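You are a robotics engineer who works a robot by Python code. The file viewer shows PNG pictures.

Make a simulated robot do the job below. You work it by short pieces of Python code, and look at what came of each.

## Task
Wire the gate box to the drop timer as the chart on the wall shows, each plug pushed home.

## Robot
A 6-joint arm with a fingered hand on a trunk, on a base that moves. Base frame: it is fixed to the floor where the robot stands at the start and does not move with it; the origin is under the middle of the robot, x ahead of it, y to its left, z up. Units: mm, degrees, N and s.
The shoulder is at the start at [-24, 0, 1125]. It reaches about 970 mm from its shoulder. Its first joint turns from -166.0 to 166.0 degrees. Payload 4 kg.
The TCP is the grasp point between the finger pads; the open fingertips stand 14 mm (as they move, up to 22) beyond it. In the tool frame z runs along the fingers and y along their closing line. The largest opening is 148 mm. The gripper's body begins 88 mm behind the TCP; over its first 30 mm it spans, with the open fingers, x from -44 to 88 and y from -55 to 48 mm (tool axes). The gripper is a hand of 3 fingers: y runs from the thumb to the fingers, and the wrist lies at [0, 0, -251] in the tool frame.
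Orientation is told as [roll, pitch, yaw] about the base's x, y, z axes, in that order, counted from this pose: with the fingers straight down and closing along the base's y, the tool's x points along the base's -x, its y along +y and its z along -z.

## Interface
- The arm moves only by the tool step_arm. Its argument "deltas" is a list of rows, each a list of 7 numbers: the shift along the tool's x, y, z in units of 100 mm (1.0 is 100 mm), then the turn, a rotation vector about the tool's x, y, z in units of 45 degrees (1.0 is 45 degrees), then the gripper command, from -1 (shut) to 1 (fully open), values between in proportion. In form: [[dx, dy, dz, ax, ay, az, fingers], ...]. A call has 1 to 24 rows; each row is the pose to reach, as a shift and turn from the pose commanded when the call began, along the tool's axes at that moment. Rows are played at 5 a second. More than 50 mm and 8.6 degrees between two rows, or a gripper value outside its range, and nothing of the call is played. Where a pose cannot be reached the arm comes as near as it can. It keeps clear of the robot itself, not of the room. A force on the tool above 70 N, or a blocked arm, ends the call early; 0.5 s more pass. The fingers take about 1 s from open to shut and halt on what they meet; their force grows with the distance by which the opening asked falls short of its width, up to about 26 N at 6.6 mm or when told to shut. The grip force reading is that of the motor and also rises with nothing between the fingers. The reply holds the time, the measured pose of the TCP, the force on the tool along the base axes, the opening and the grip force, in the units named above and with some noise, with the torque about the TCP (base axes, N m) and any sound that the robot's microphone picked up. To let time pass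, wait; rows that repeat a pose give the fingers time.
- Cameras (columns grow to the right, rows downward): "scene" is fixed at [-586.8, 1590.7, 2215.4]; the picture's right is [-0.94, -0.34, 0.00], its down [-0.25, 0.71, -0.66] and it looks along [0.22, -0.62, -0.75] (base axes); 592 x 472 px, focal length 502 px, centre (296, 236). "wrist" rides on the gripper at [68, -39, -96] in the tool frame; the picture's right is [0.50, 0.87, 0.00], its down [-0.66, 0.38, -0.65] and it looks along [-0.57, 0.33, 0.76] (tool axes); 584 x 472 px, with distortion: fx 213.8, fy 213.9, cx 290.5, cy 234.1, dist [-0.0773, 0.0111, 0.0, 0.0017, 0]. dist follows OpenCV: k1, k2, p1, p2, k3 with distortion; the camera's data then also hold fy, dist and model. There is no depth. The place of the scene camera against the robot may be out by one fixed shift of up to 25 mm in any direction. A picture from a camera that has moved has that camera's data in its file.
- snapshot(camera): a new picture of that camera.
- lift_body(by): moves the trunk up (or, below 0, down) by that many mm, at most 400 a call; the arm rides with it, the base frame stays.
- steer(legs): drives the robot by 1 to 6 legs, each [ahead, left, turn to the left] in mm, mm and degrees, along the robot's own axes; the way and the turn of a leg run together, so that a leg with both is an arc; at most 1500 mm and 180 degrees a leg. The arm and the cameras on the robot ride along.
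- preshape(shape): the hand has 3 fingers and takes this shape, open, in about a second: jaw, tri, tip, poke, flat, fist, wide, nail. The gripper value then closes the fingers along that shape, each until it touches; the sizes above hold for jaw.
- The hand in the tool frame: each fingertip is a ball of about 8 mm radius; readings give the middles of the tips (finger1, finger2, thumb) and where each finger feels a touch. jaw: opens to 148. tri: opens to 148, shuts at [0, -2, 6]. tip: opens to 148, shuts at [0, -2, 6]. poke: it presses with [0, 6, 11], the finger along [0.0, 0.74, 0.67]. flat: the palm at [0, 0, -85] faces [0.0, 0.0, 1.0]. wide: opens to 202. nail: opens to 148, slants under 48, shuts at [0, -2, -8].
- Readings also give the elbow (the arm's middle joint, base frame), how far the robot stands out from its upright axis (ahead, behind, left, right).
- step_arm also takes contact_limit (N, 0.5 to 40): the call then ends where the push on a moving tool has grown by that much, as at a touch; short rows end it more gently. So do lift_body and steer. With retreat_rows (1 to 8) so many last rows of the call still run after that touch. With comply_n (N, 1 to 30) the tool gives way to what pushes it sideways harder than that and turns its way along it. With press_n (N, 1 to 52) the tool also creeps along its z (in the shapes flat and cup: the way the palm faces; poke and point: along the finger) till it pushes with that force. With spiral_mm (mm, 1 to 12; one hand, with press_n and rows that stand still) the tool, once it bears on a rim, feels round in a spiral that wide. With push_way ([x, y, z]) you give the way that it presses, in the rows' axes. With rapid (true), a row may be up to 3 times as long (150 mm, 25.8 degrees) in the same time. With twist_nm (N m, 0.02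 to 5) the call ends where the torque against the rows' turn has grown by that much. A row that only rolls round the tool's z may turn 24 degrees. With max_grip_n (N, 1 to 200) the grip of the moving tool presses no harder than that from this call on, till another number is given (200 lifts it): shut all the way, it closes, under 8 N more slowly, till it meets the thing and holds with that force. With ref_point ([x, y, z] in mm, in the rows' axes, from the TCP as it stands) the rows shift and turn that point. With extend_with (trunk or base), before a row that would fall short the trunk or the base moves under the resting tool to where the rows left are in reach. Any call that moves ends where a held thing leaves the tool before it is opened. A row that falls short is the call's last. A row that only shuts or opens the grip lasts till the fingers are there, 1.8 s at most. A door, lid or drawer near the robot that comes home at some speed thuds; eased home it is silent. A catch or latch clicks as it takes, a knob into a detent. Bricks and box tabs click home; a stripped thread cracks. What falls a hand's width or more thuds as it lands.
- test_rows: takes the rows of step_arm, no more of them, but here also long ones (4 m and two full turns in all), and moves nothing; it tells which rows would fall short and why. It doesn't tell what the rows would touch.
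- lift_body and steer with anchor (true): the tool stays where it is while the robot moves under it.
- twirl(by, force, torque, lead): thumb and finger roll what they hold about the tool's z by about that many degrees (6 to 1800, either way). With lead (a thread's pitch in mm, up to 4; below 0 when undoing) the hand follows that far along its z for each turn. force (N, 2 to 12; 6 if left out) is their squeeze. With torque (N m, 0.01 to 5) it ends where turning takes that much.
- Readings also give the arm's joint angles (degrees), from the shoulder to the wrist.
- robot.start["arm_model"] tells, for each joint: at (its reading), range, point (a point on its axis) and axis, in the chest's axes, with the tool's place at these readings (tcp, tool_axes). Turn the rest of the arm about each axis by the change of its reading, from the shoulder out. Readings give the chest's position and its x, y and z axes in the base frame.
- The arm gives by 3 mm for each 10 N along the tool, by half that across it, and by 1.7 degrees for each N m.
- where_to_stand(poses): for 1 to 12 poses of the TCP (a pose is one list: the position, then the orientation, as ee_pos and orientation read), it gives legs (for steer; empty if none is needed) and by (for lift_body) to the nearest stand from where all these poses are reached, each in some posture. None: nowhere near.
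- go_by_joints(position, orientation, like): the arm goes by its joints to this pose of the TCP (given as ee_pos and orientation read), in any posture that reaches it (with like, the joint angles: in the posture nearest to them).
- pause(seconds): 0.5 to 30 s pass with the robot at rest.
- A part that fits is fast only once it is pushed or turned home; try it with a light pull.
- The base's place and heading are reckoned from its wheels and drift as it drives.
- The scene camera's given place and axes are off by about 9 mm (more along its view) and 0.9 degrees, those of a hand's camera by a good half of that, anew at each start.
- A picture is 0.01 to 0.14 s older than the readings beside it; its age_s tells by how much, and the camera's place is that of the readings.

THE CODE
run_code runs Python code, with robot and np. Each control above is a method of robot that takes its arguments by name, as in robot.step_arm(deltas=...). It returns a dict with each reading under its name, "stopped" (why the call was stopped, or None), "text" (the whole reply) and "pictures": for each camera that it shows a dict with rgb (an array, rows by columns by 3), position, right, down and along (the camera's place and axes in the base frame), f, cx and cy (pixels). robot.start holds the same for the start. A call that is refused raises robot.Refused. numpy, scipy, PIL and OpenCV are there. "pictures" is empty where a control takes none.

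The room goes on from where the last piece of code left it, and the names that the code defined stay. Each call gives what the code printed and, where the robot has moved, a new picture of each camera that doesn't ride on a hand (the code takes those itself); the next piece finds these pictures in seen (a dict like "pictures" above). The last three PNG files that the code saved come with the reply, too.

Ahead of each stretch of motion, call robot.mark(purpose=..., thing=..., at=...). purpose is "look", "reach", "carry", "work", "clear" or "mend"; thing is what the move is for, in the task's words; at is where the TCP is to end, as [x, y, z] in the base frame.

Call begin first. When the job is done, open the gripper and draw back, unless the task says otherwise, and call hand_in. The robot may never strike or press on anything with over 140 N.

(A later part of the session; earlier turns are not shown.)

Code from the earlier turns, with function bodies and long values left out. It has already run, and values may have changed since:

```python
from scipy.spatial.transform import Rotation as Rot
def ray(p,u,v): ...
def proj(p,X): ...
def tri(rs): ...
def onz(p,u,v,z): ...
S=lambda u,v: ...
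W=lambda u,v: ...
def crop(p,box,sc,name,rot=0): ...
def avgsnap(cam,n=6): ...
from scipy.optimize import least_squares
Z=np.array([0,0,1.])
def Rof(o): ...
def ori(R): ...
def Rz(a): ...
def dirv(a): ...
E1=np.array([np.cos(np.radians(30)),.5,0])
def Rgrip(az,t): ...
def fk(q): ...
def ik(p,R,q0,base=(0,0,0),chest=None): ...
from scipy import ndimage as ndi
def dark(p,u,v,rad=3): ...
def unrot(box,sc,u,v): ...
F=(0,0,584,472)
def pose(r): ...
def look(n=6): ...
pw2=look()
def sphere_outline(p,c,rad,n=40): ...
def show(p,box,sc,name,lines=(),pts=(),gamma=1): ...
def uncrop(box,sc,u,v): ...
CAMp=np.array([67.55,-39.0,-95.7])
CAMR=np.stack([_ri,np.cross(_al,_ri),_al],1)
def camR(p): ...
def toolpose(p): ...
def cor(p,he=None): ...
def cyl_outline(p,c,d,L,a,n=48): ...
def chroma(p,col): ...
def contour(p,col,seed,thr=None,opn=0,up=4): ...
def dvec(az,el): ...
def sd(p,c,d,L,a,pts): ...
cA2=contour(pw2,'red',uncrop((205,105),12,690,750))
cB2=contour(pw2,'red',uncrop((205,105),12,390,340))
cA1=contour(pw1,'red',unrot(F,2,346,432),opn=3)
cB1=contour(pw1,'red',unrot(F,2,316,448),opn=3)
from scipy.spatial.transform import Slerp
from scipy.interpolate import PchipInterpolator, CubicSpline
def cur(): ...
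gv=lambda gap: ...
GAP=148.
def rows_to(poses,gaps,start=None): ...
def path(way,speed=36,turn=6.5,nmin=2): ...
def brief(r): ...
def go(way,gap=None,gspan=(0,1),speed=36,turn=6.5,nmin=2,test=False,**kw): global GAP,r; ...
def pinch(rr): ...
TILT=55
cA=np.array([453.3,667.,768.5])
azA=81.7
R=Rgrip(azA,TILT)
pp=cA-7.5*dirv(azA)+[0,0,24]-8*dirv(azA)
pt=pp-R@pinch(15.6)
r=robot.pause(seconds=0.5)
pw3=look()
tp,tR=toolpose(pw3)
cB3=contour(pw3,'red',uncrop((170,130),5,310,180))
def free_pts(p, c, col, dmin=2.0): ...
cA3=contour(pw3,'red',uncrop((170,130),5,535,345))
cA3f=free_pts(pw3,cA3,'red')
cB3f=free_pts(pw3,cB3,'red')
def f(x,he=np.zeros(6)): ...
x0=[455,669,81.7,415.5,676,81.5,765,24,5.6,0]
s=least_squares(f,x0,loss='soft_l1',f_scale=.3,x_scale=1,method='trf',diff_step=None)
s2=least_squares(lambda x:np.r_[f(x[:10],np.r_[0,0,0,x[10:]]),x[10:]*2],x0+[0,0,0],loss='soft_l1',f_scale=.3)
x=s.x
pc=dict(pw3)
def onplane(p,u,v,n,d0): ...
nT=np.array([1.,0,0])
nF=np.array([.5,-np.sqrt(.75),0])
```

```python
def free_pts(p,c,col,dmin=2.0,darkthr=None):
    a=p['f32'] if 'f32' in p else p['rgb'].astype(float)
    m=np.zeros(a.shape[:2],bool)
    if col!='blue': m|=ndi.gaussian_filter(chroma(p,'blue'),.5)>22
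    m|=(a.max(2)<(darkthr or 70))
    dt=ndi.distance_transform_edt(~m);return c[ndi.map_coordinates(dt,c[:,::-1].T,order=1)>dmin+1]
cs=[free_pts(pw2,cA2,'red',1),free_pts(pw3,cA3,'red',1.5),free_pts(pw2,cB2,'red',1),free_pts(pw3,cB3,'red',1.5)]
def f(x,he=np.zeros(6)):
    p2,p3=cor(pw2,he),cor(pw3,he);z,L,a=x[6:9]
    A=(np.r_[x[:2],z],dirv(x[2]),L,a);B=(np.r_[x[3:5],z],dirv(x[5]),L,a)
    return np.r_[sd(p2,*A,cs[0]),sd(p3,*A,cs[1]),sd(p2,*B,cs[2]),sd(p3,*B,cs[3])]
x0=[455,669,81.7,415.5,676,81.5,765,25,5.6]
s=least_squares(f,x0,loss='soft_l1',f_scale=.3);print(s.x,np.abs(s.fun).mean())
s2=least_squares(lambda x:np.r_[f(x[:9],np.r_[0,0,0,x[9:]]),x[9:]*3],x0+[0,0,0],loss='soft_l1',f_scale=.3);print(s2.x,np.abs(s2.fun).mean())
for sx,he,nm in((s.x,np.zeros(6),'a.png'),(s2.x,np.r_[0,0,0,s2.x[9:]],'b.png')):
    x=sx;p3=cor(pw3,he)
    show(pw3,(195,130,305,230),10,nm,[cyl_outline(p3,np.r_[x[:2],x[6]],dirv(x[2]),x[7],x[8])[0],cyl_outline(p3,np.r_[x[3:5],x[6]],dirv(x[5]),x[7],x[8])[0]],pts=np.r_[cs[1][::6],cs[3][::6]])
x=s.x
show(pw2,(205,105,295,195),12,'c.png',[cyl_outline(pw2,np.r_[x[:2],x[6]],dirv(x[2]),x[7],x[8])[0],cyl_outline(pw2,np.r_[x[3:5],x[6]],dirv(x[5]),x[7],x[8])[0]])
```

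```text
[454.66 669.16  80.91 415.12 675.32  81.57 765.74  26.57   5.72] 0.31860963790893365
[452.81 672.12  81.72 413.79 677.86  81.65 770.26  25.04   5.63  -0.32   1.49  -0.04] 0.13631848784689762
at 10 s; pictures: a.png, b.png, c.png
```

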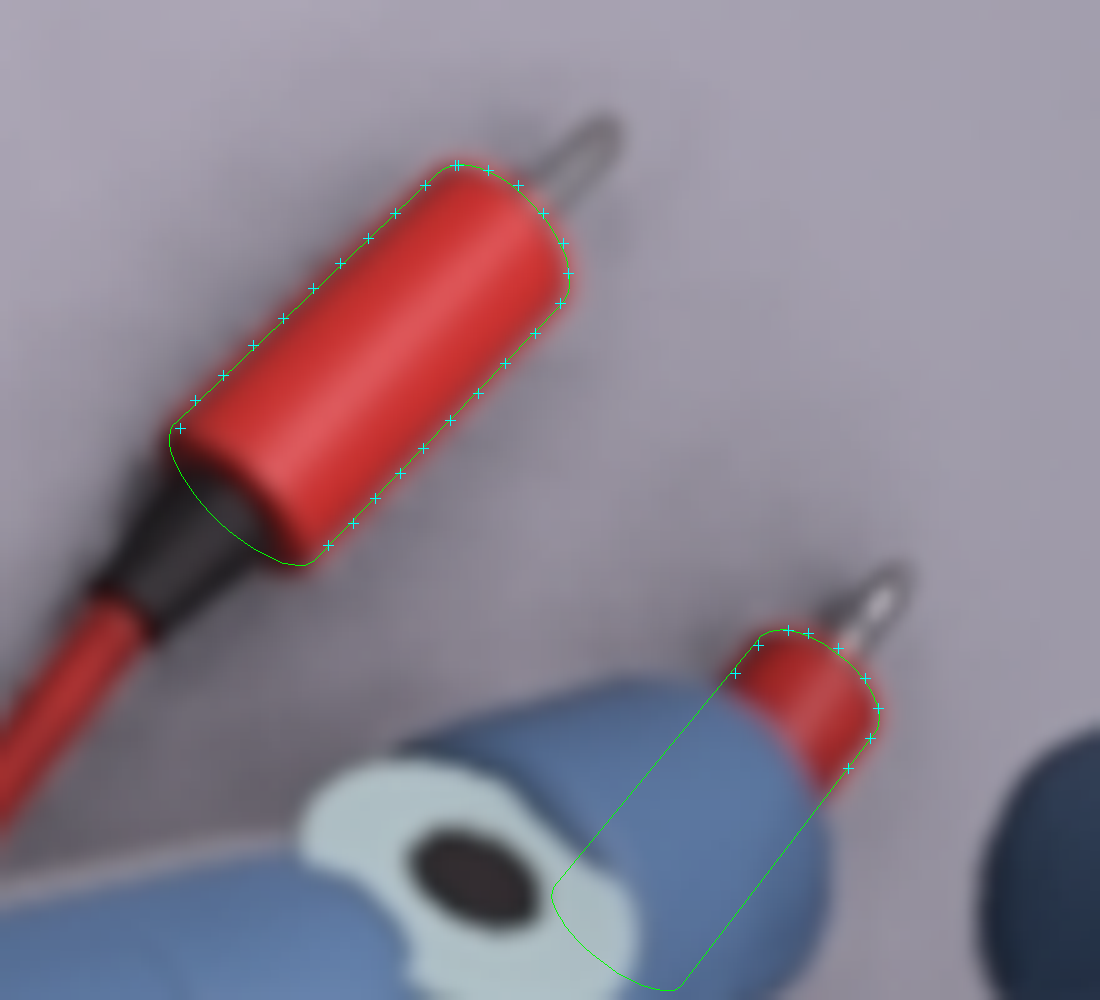

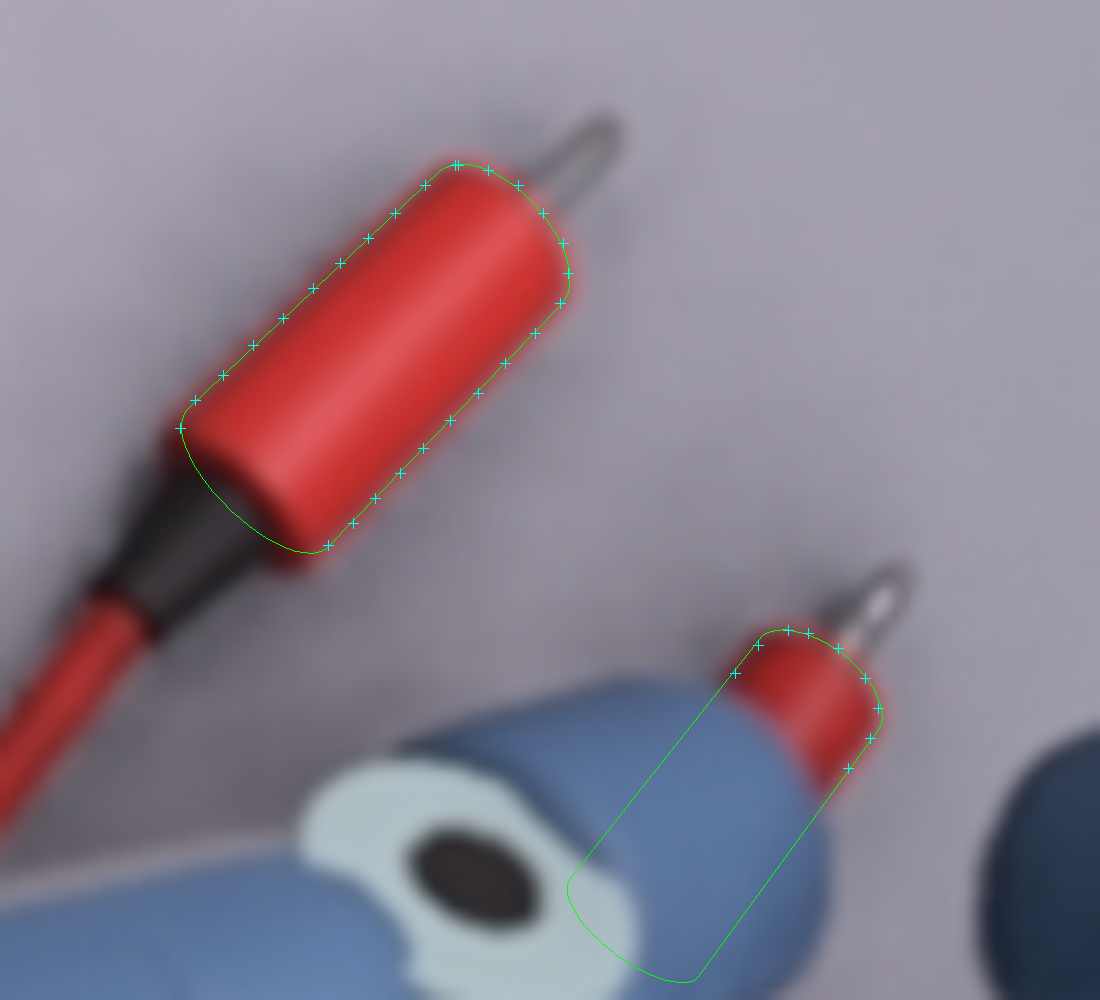

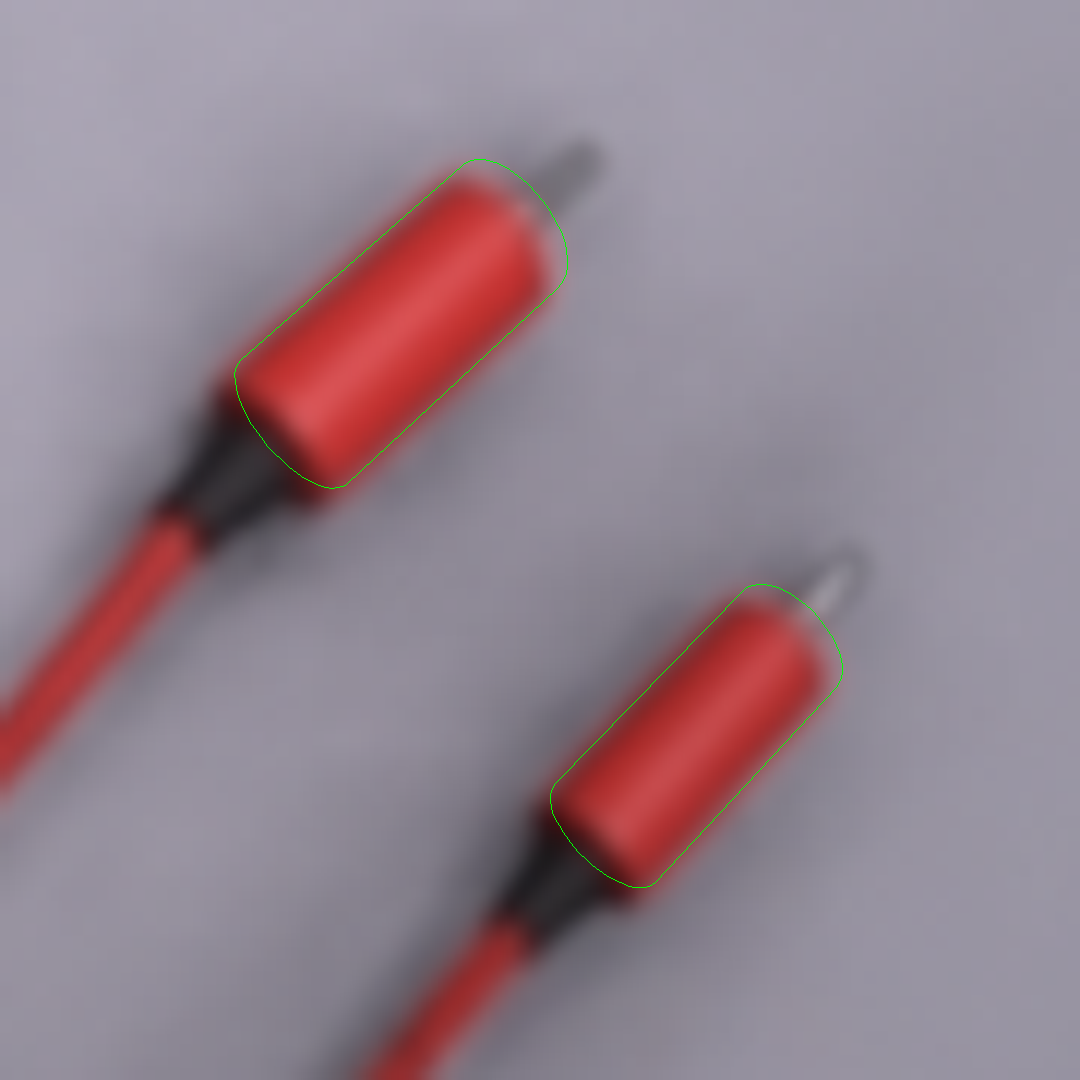

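```python
LAT=np.array([13,-24.9,1.0]);LAT/=np.linalg.norm(LAT);ZT=Z-LAT*LAT[2];ZT/=np.linalg.norm(ZT);ET=np.cross(ZT,LAT);print(ET)
def Rg(az,t,el=0):
    d=dirv(az);s,c=np.sin(np.radians(t+el)),np.cos(np.radians(t+el));z=s*d-c*Z;e=c*d+s*Z;l=np.cross(Z,d)
    return np.stack([l,z,e],1)@np.stack([LAT,ZT,ET],1).T
print(np.linalg.det(Rg(80,55)),np.degrees(Rot.from_matrix(Rg(80,55)@Rgrip(80,55).T).as_rotvec()))
def mid(gap): return np.array([-5.9,-5.65,2.95])+(gap-27)*np.array([-.26,-.245,.09])
s=least_squares(lambda x:sd(pw3,np.r_[x,768],dirv(81.6),26,5.65,cs[1]),[454,668],loss='soft_l1',f_scale=.3);cA=np.r_[s.x,768];print(cA)
azA=81.6;R=Rg(azA,55);G=cA-8*dirv(azA)
pt=G-R@mid(26.5);print(pt,R@(mid(35)-mid(26.5)))
robot.mark(purpose='reach',thing='red lead plug',at=list(pt+[0,0,5]))
go([(pt+[0,0,17],R)],gap=35,gspan=(0,.3),nmin=3)
go([(pt+[0,0,-3],R)],speed=4,contact_limit=2)
pw4=look();tp,tR=toolpose(pw4);print(tp-pt,[tp+tR@np.array(t) for t in r['fingertips']])
show(pw4,(210,150,370,310),7,'a.png',[sphere_outline(pw4,tp+tR@np.array(t),8) for t in r['fingertips']]+[cyl_outline(pw4,cA,dirv(azA),26,5.65)[0]],gamma=.8)
crop(pw4,F,2,'b.png')
```

```text
[0.89 0.46 0.  ]
1.0 [0.51 3.12 0.28]
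[453.5  668.28 768.  ]
[454.94 662.09 775.91] [-1.   -0.94 -2.82]
time: 11.2 | ee_pos: [454.9, 660.6, 792.5] | orientation: [32.5, 47.3, -55.0] | contact_force: [-0.1, -0.3, 0.7] | moment: [-0.01, 0.03, 0.03] | finger_gap: 34.9 | finger_force: 0.0 | fingertips: [[21.6, 13.1, 6.4], [-22.4, 12.3, 5.9], [-1.0, -25.1, 5.4]] | joint angles: [-15.9, 54.1, 0.0, 109.5, -64.2, -49.0, 72.5] | joints allow a turn about the tool's z of: [100.0, -240.0]
time: 12.8 | ee_pos: [455.5, 661.4, 782.2] | orientation: [32.0, 47.5, -55.5] | contact_force: [0.8, 0.5, 1.6] | moment: [0.01, -0.07, 0.02] | finger_gap: 34.7 | finger_force: 0.0 | fingertips: [[21.6, 13.1, 6.4], [-21.2, 13.3, 6.4], [-0.3, -24.5, 4.5]] | touch: [-, [-28.4, 11.3, 10.8], -] | joint angles: [-16.0, 55.6, 0.0, 108.5, -64.1, -48.9, 72.5] | joints allow a turn about the tool's z of: [100.0, -240.0] | stopped in row 5: the force on the tool changed by as much as was asked; the commanded pose now lies on the row's line, as far along as the tool got
[ 0.99 -1.57  7.08] [array([460.22, 679.87, 799.91]), array([476.84, 656.01, 768.5 ]), array([433.89, 660.13, 771.37])]
at 13 s; pictures: scene, a.png, b.png
```

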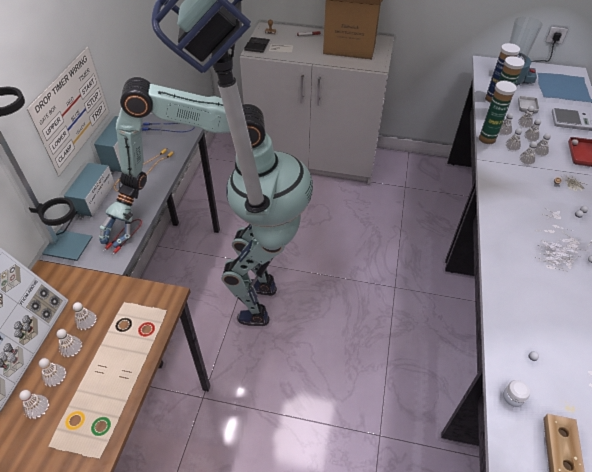

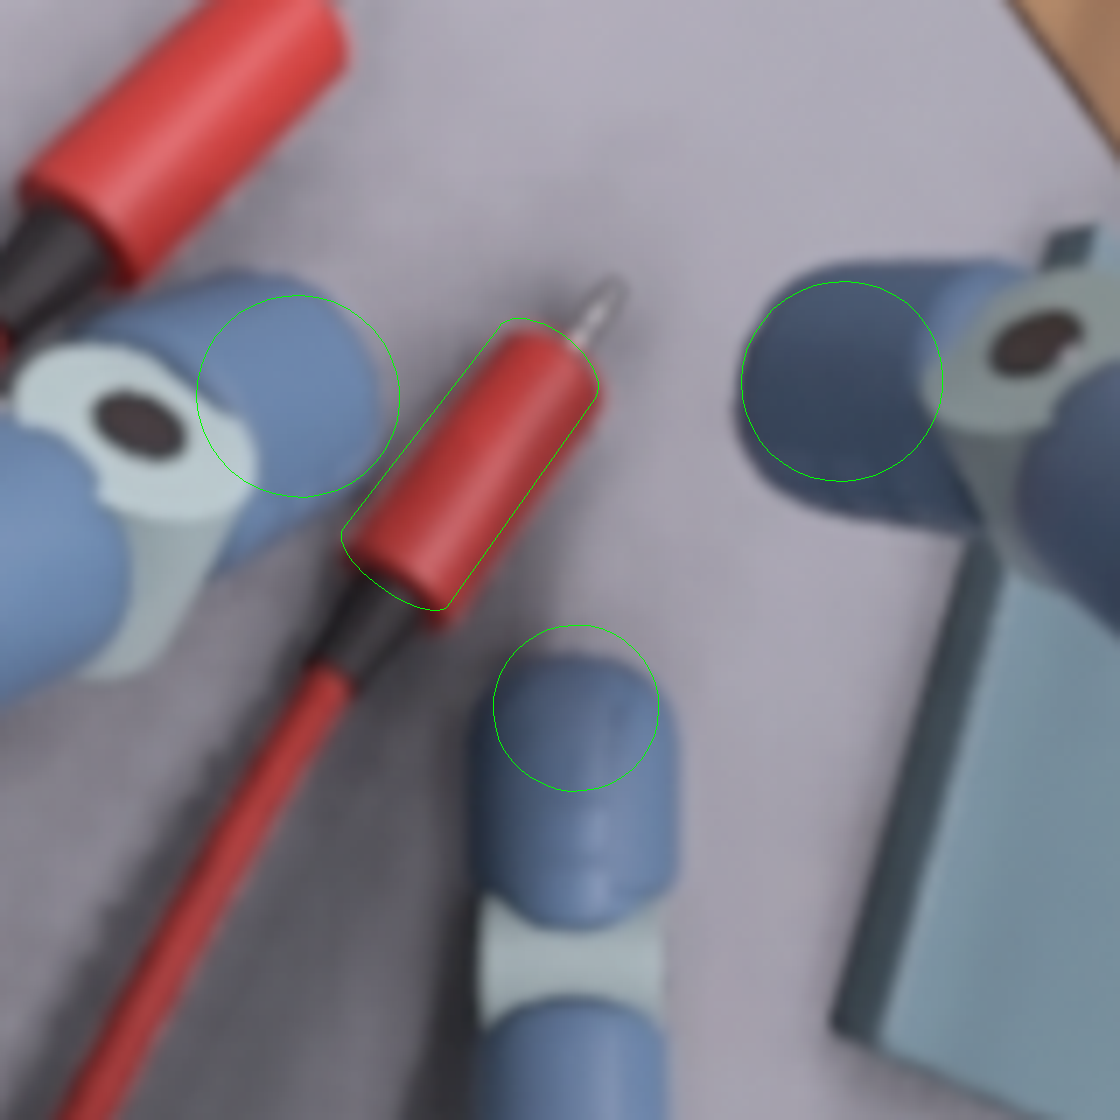

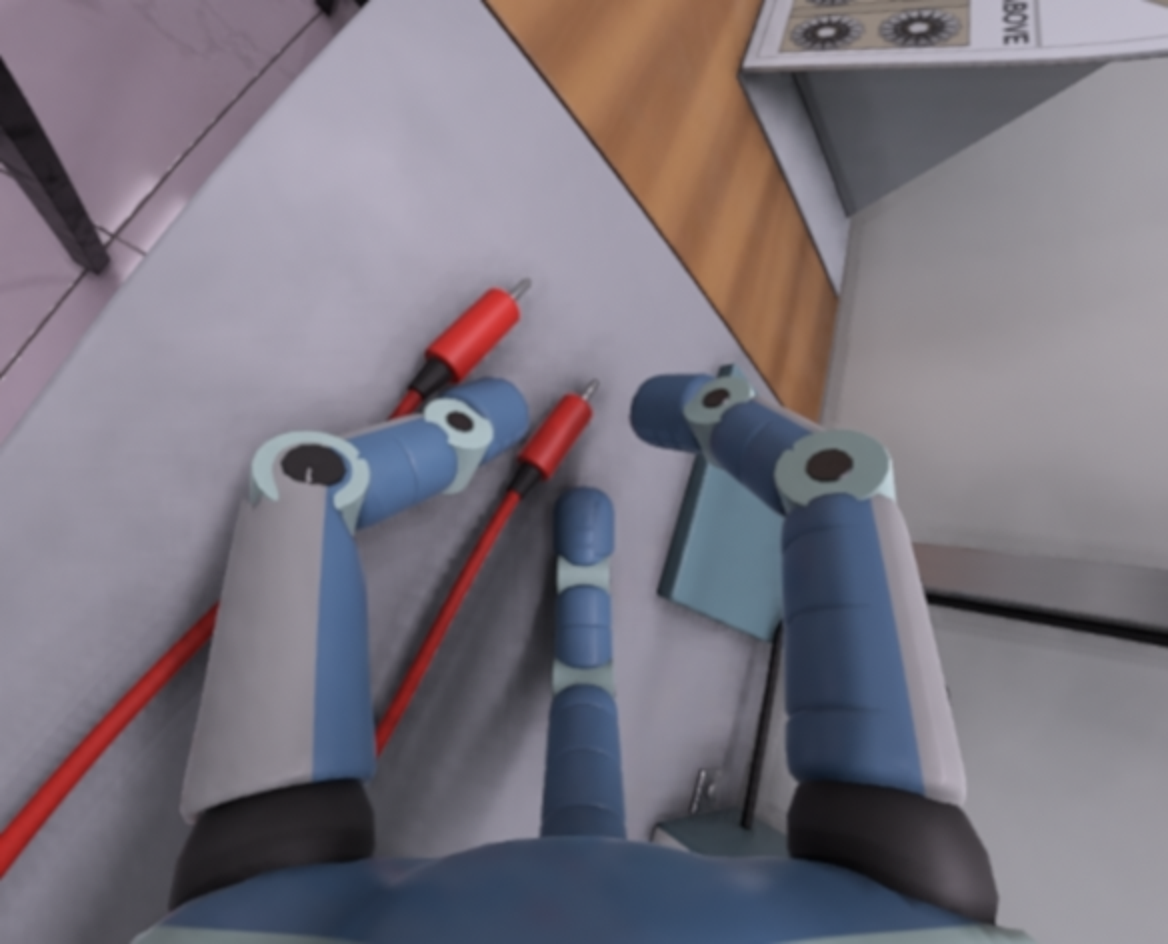

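```python
TAB=760.5
c4=free_pts(pw4,contour(pw4,'red',uncrop((210,150),7,470,470)),'red',1.0,60)
s=least_squares(lambda x:sd(pw4,np.r_[x[:2],TAB+5.65],dirv(x[2]),x[3],x[4],c4),[454,668,81.6,26,5.65],loss='soft_l1',f_scale=.3);print(s.x,np.abs(s.fun).mean())
cA=np.r_[s.x[:2],TAB+5.65];azA=s.x[2];LA=s.x[3]
show(pw4,(240,175,320,265),10,'b.png',[cyl_outline(pw4,cA,dirv(azA),LA,s.x[4])[0]],pts=c4[::5])
R=Rgrip(azA,55);G=cA+(LA/2-21.5)*dirv(azA);G[2]=TAB+8.9
pt=G-R@pinch(15.8);print(pt,tp)
```

```text
[455.82 669.    82.1   26.17   5.7 ] 0.13006586588148675
[454.61 660.28 779.31] [455.93 660.52 782.98]
at 13 s; pictures: b.png
```

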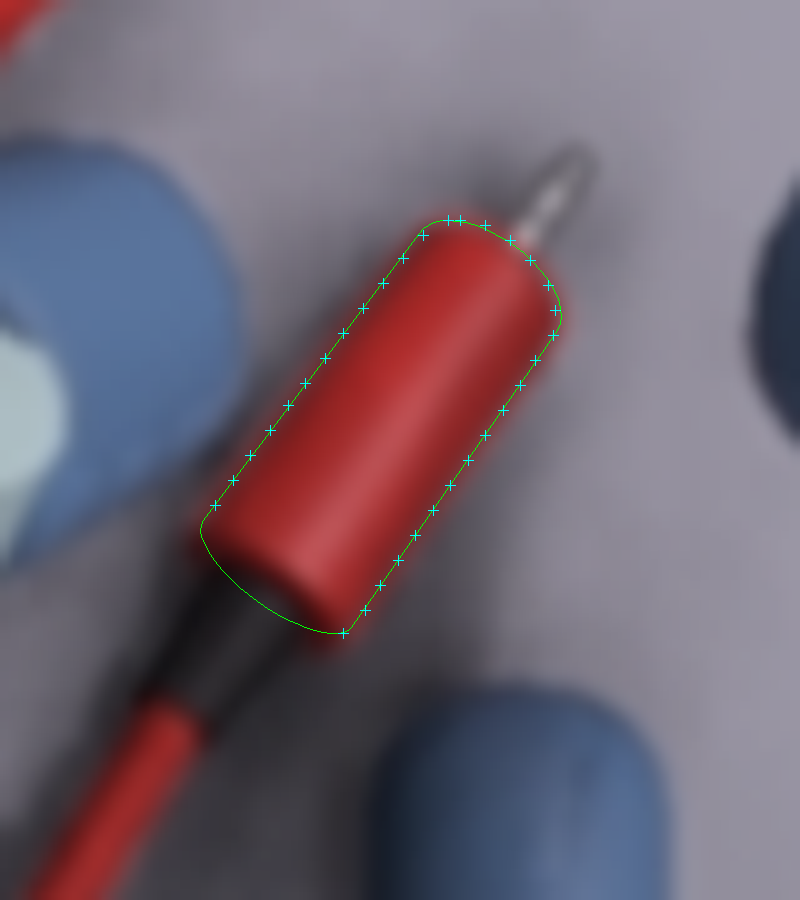

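```python
pt=pt-0.5*dirv(azA)
robot.mark(purpose='reach',thing='red lead plug',at=list(pt))
r=robot.step_arm(deltas=rows_to([(pt+[0,0,3.2],R),(pt+[0,0,3],R),(pt+[0,0,2.5],R)],[26,21,21]));GAP=21;brief(r)
go([(pt+[0,0,-1.5],R)],speed=2,contact_limit=2.5)
pw5=look();tp,tR=toolpose(pw5);print(tp-pt,[tp+tR@np.array(t) for t in r['fingertips']])
show(pw5,(210,150,370,310),7,'a.png',[sphere_outline(pw5,tp+tR@np.array(t),8) for t in r['fingertips']]+[cyl_outline(pw5,cA,dirv(azA),LA,5.65)[0]],gamma=.8)
```

```text
time: 13.9 | ee_pos: [452.8, 660.2, 781.9] | orientation: [35.4, 45.2, -52.8] | contact_force: [0.7, 0.0, 0.1] | moment: [0.05, 0.0, 0.01] | finger_gap: 19.9 | finger_force: 0.0 | fingertips: [[15.3, 9.0, 6.2], [-15.4, 9.6, 6.2], [-0.2, -17.8, 6.3]] | joint angles: [-16.5, 55.4, 0.0, 110.2, -60.0, -49.4, 66.3] | joints allow a turn about the tool's z of: [100.0, -240.0]
time: 15.3 | ee_pos: [455.1, 662.0, 779.8] | orientation: [35.5, 45.3, -52.4] | contact_force: [-0.1, -0.3, 0.6] | moment: [0.01, 0.0, 0.02] | finger_gap: 21.3 | finger_force: 0.0 | fingertips: [[15.8, 9.1, 6.2], [-16.1, 9.6, 6.1], [-0.2, -17.8, 6.3]] | touch: [-, -, [-4.5, -19.2, 14.9]] | joint angles: [-16.4, 55.8, 0.0, 109.4, -61.0, -49.3, 66.8] | joints allow a turn about the tool's z of: [100.0, -240.0] | stopped in row 4: the force on the tool changed by as much as was asked; the commanded pose now lies on the row's line, as far along as the tool got
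[-1.19  1.55 -0.22] [array([455.38, 676.72, 790.49]), array([469.54, 658.96, 768.09]), array([438.16, 663.31, 768.06])]
at 15 s; pictures: scene, a.png
```

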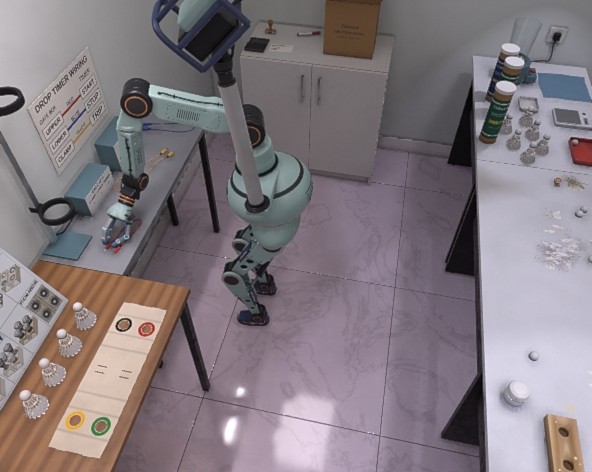

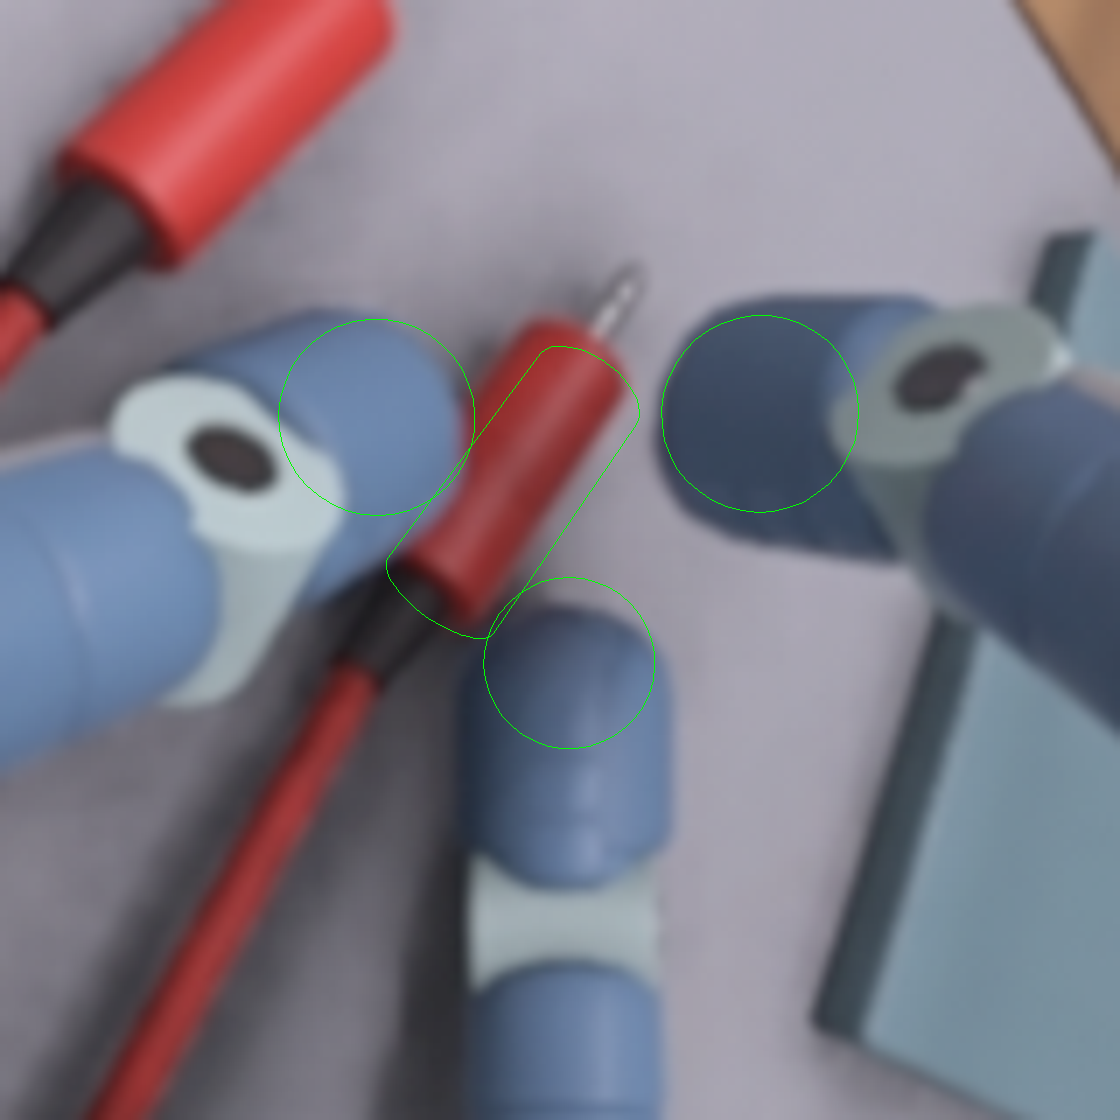

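```python
robot.mark(purpose='reach',thing='red lead plug',at=list(tp))
r=robot.step_arm(deltas=[[0,0,0,0,0,0,gv(8)]]*2);GAP=8;brief(r)
pw6=look();tp,tR=toolpose(pw6);print(tp-pt,[tp+tR@np.array(t) for t in r['fingertips']])
show(pw6,(210,150,370,310),7,'a.png',[sphere_outline(pw6,tp+tR@np.array(t),8) for t in r['fingertips']]+[cyl_outline(pw6,cA,dirv(azA),LA,5.65)[0]],gamma=.8)
```

```text
time: 16.6 | ee_pos: [454.3, 659.8, 779.6] | orientation: [35.6, 45.3, -52.3] | contact_force: [0.1, -0.3, 3.1] | mean force: [0.24, -0.07, 1.26] | moment: [-0.03, 0.01, 0.02] | finger_gap: 8.4 | finger_force: 10.9 | fingertips: [[5.9, 3.6, 4.5], [-7.0, 6.5, 5.6], [0.6, -9.5, 4.1]] | touch: [-, [-6.4, 2.1, 9.3], [-2.6, -6.0, 6.4]] | joint angles: [-16.3, 55.7, 0.0, 109.5, -61.0, -49.4, 66.8] | joints allow a turn about the tool's z of: [100.0, -240.0]
[0.06 0.76 0.67] [array([455.77, 668.09, 783.08]), array([464.05, 662.31, 774.48]), array([446.28, 662.6 , 774.16])]
at 17 s; pictures: scene, a.png
```

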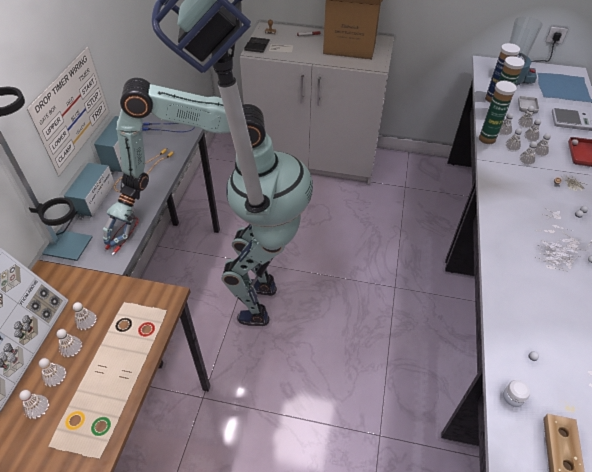

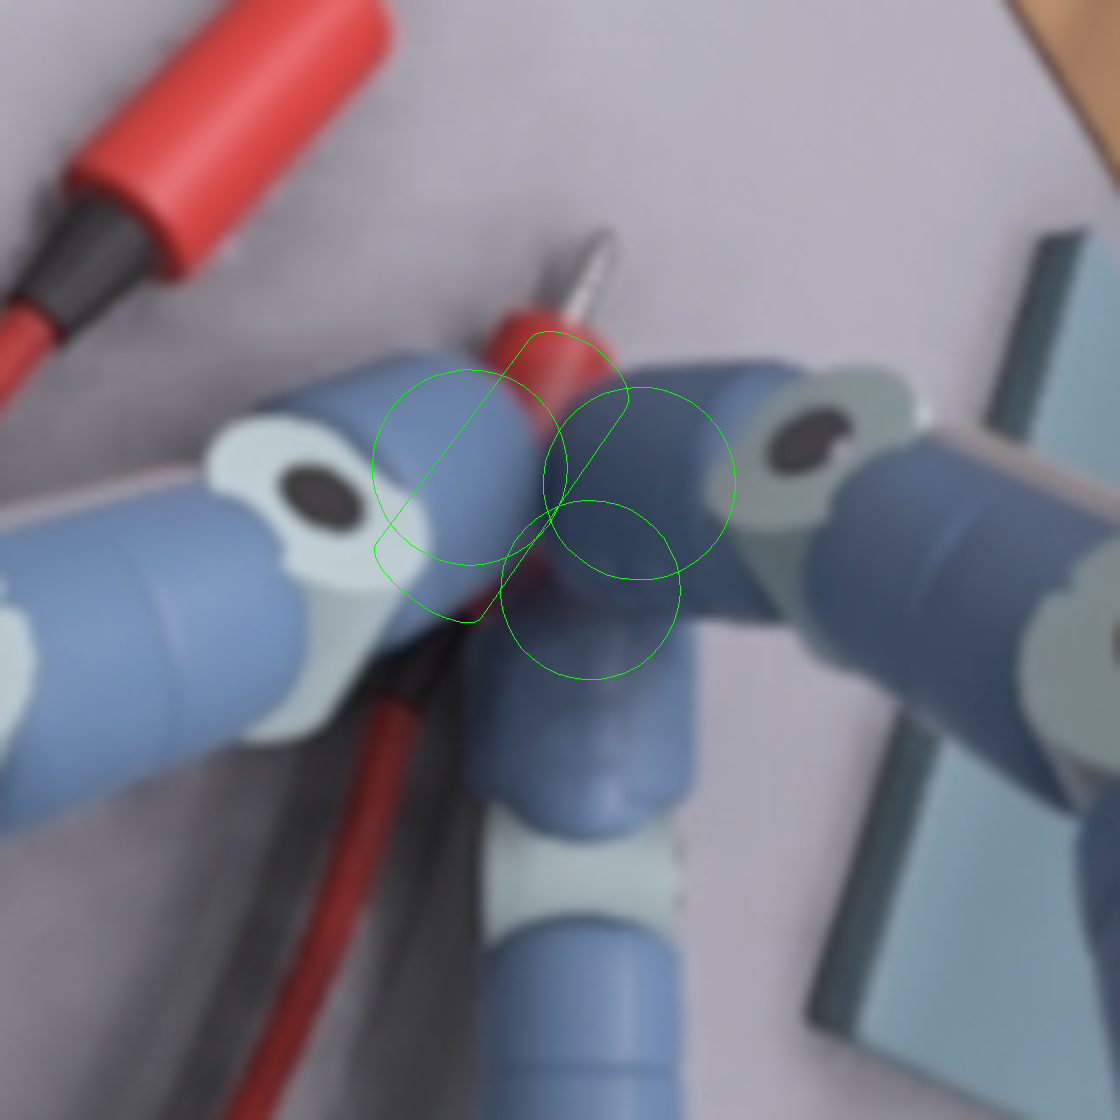

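```python
r=robot.pause(seconds=0.5);brief(r);print(r['touch'])
pw6=look();tp,tR=toolpose(pw6)
show(pw6,(245,170,335,270),11,'a.png',gamma=.6)
for nm,uv in (('pintip',(610,232)),('pinbase',(570,322)),('bootend',(395,705))):
    for z in (764,766.1,769,772): print(nm,z,onz(pw6,*uncrop((210,150),7,*uv),z))
for nm,uv in (('pintip',(640,266)),('bootend',(358,675))): print('before',nm,onz(pw5,*uncrop((210,150),7,*uv),766.1))
for nm,uv in (('pintip',(620,278)),('bootend',(332,680))): print('before4',nm,onz(pw4,*uncrop((210,150),7,*uv),766.1))
for p_ in (pw3,pw4,pw5,pw6):
    c=free_pts(p_,contour(p_,'red',proj(p_,np.array([416,676,766.]))[0]),'red',1.0,60)
    s=least_squares(lambda x:sd(p_,np.r_[x[:2],TAB+5.65]-13.5*dirv(x[2]),dirv(x[2]),27,5.65,c),[417,689,81.6],loss='soft_l1',f_scale=.3);print('B front',s.x,np.abs(s.fun).mean())
```

```text
time: 17.1 | ee_pos: [454.3, 659.9, 779.5] | orientation: [35.6, 45.3, -52.3] | contact_force: [-0.7, -1.5, 2.9] | mean force: [-0.31, -0.29, 2.66] | moment: [0.0, 0.0, -0.04] | finger_gap: 7.6 | finger_force: 2.6 | fingertips: [[5.9, 3.6, 4.5], [-6.1, 7.1, 3.9], [0.4, -9.5, 4.8]] | touch: [-, -, [-2.2, -5.7, 7.0]] | joint angles: [-16.3, 55.7, 0.0, 109.4, -61.0, -49.4, 66.8]
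[None, None, [-2.2, -5.7, 7.0]]
pintip 764 [454.26 697.77 764.  ]
pintip 766.1 [452.74 696.05 766.1 ]
pintip 769 [450.64 693.67 769.  ]
pintip 772 [448.48 691.21 772.  ]
pinbase 764 [455.33 687.03 764.  ]
pinbase 766.1 [453.79 685.52 766.1 ]
pinbase 769 [451.66 683.45 769.  ]
pinbase 772 [449.46 681.3  772.  ]
bootend 764 [458.8  645.99 764.  ]
bootend 766.1 [457.19 645.32 766.1 ]
bootend 769 [454.97 644.41 769.  ]
bootend 772 [452.67 643.47 772.  ]
before pintip [456.05 696.38 766.1 ]
before bootend [450.43 645.78 766.1 ]
before4 pintip [459.52 695.75 766.1 ]
before4 bootend [452.6  644.51 766.1 ]
B front [416.96 688.36  81.53] 0.28621967035602464
B front [417.92 688.1   81.5 ] 0.3268561621184914
B front [415.82 688.76  81.47] 0.4156587814963246
B front [417.59 688.19  83.07] 0.3434441879101889
at 17 s; pictures: scene, a.png
```

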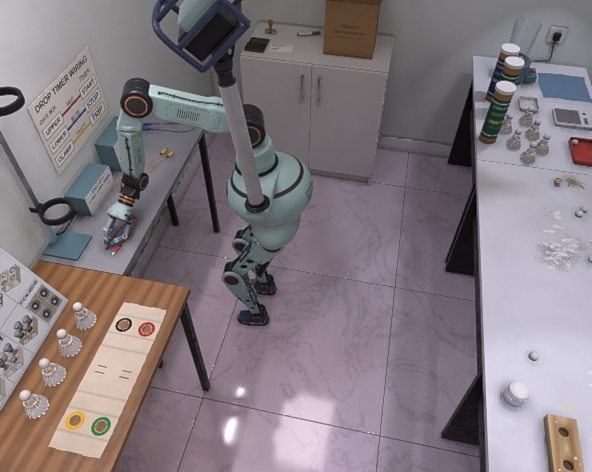

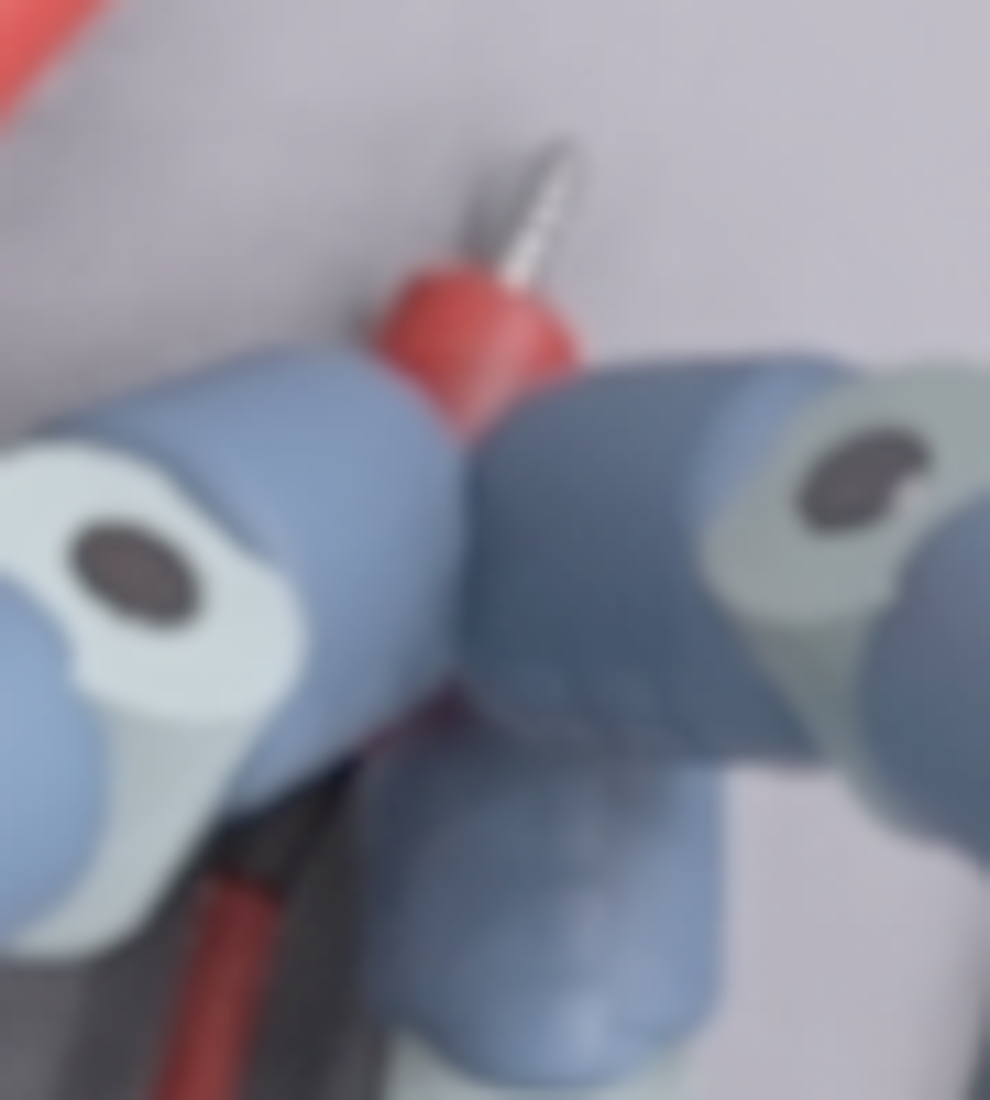

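```python
azA=95;R=Rgrip(azA,55);G=np.array([455.9,660.1,TAB+8.4]);pt=G-R@pinch(13.2)
robot.mark(purpose='mend',thing='red lead plug',at=list(pt))
tp,tR=cur()
Rm=Slerp([0,1],Rot.from_matrix([tR,R]))([.3,.7]).as_matrix()
r=robot.step_arm(deltas=rows_to([(tp+[0,0,2],tR),(tp+[0,0,3],tR),(pt+[0,0,5],Rm[0]),(pt+[0,0,5],Rm[1]),(pt+[0,0,5],R)],[22]*5));GAP=22;brief(r)
pw7=look();tp,tR=toolpose(pw7);print(tp-pt,[tp+tR@np.array(t) for t in r['fingertips']])
c=free_pts(pw7,contour(pw7,'red',proj(pw7,np.array([454.5,674,766.]))[0]),'red',1.0,60)
s=least_squares(lambda x:sd(pw7,np.r_[x[:2],TAB+5.65]-13.5*dirv(x[2]),dirv(x[2]),27,5.65,c),[454,682,95],loss='soft_l1',f_scale=.3);print('A front',s.x,np.abs(s.fun).mean())
x=s.x
show(pw7,(210,150,370,310),7,'a.png',[sphere_outline(pw7,tp+tR@np.array(t),8) for t in r['fingertips']]+[cyl_outline(pw7,np.r_[x[:2],TAB+5.65]-13.5*dirv(x[2]),dirv(x[2]),27,5.65)[0]],gamma=.8)
```

```text
time: 18.6 | ee_pos: [455.0, 659.7, 783.5] | orientation: [35.0, 45.3, -40.1] | contact_force: [-0.6, 0.1, 0.4] | moment: [0.03, 0.02, 0.01] | finger_gap: 22.0 | finger_force: 0.2 | fingertips: [[16.6, 9.5, 6.3], [-15.5, 9.0, 6.1], [0.0, -17.9, 5.7]] | joint angles: [-13.8, 57.0, 0.0, 101.5, -82.5, -50.0, 77.2] | joints allow a turn about the tool's z of: [90.0, -250.0]
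[ 1.08 -0.83  3.93] [array([455.68, 674.25, 793.69]), array([472.52, 659.32, 770.78]), array([441.62, 656.33, 771.15])]
A front [454.97 681.55  91.9 ] 0.8876158012803342
at 19 s; pictures: scene, a.png
```

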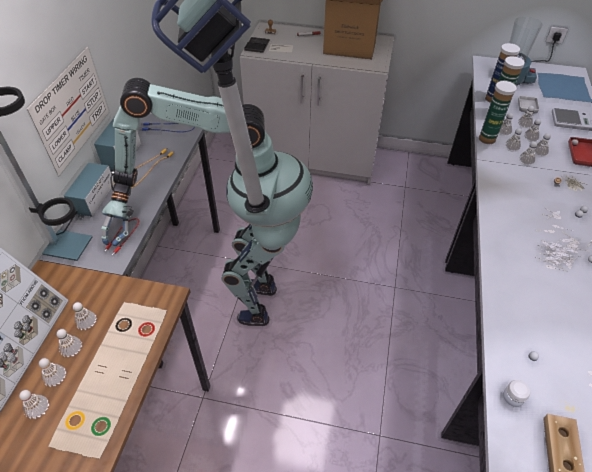

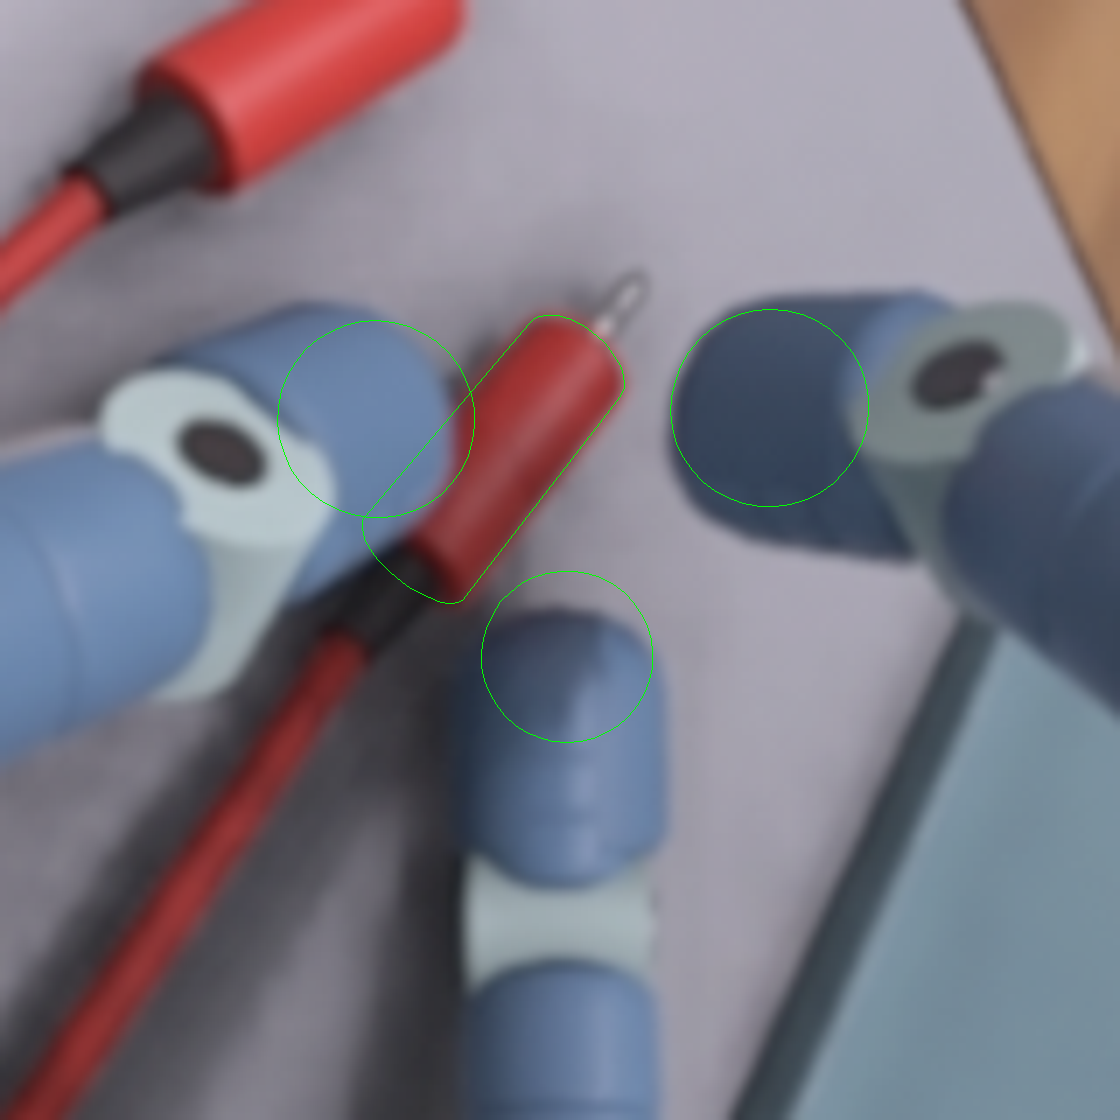

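```python
azA=92.5;R=Rgrip(azA,55);G=np.array([455,681.5,TAB+8.0])-20*dirv(azA);pt=G-R@pinch(13.2)
robot.mark(purpose='reach',thing='red lead plug',at=list(pt))
go([(pt+[0,0,3.5],R),(pt+[0,0,-3],R)],speed=2.5,contact_limit=5)
tp,tR=cur();print(tp-pt,[tp+tR@np.array(t) for t in r['fingertips']])
dn=list(map(float,tR.T@-Z))
r=robot.step_arm(deltas=[[0,0,0,0,0,0,gv(22)]]*2+[[0,0,0,0,0,0,gv(14)]]*4,press_n=6,push_way=dn,max_grip_n=7);GAP=14;brief(r)
pw8=look();tp,tR=toolpose(pw8);print(tp-pt,[tp+tR@np.array(t) for t in r['fingertips']])
show(pw8,(210,150,370,310),7,'a.png',[sphere_outline(pw8,tp+tR@np.array(t),8) for t in r['fingertips']],gamma=.8)
```

```text
time: 20.1 | ee_pos: [453.8, 661.3, 780.2] | orientation: [35.7, 45.1, -42.1] | contact_force: [0.7, -0.4, 1.2] | moment: [-0.02, -0.01, 0.01] | finger_gap: 22.2 | finger_force: 0.0 | fingertips: [[16.6, 9.5, 6.3], [-15.8, 11.1, 5.4], [-0.2, -17.7, 4.8]] | touch: [-, -, [-5.1, -20.5, 14.7]] | joint angles: [-14.5, 57.1, 0.0, 103.2, -77.6, -49.6, 74.2] | joints allow a turn about the tool's z of: [100.0, -240.0] | stopped in row 5: the force on the tool changed by as much as was asked; the commanded pose now lies on the row's line, as far along as the tool got
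[-0.65  1.01  2.3 ] [array([454.47, 677.47, 791.75]), array([472.79, 661.96, 769.92]), array([440.13, 659.52, 769.48])]
time: 22.5 | ee_pos: [454.5, 660.9, 775.5] | orientation: [35.9, 45.2, -42.1] | contact_force: [0.0, -0.4, 5.6] | mean force: [-0.12, -0.04, 4.06] | moment: [0.04, 0.07, -0.01] | finger_gap: 16.4 | finger_force: 7.4 | fingertips: [[5.5, 3.3, 1.5], [-9.7, 8.3, 4.5], [-0.7, -13.1, 4.0]] | touch: [-, [-8.4, 2.3, 5.1], [-3.7, -10.8, 8.2]] | joint angles: [-14.4, 57.6, 0.0, 102.9, -77.5, -49.8, 73.8] | joints allow a turn about the tool's z of: [100.0, -240.0]
[-2.83 -0.13 -1.49] [array([452.97, 665.16, 780.26]), array([465.06, 662.08, 769.81]), array([442.15, 658.95, 767.69])]
at 23 s; pictures: scene, a.png
```

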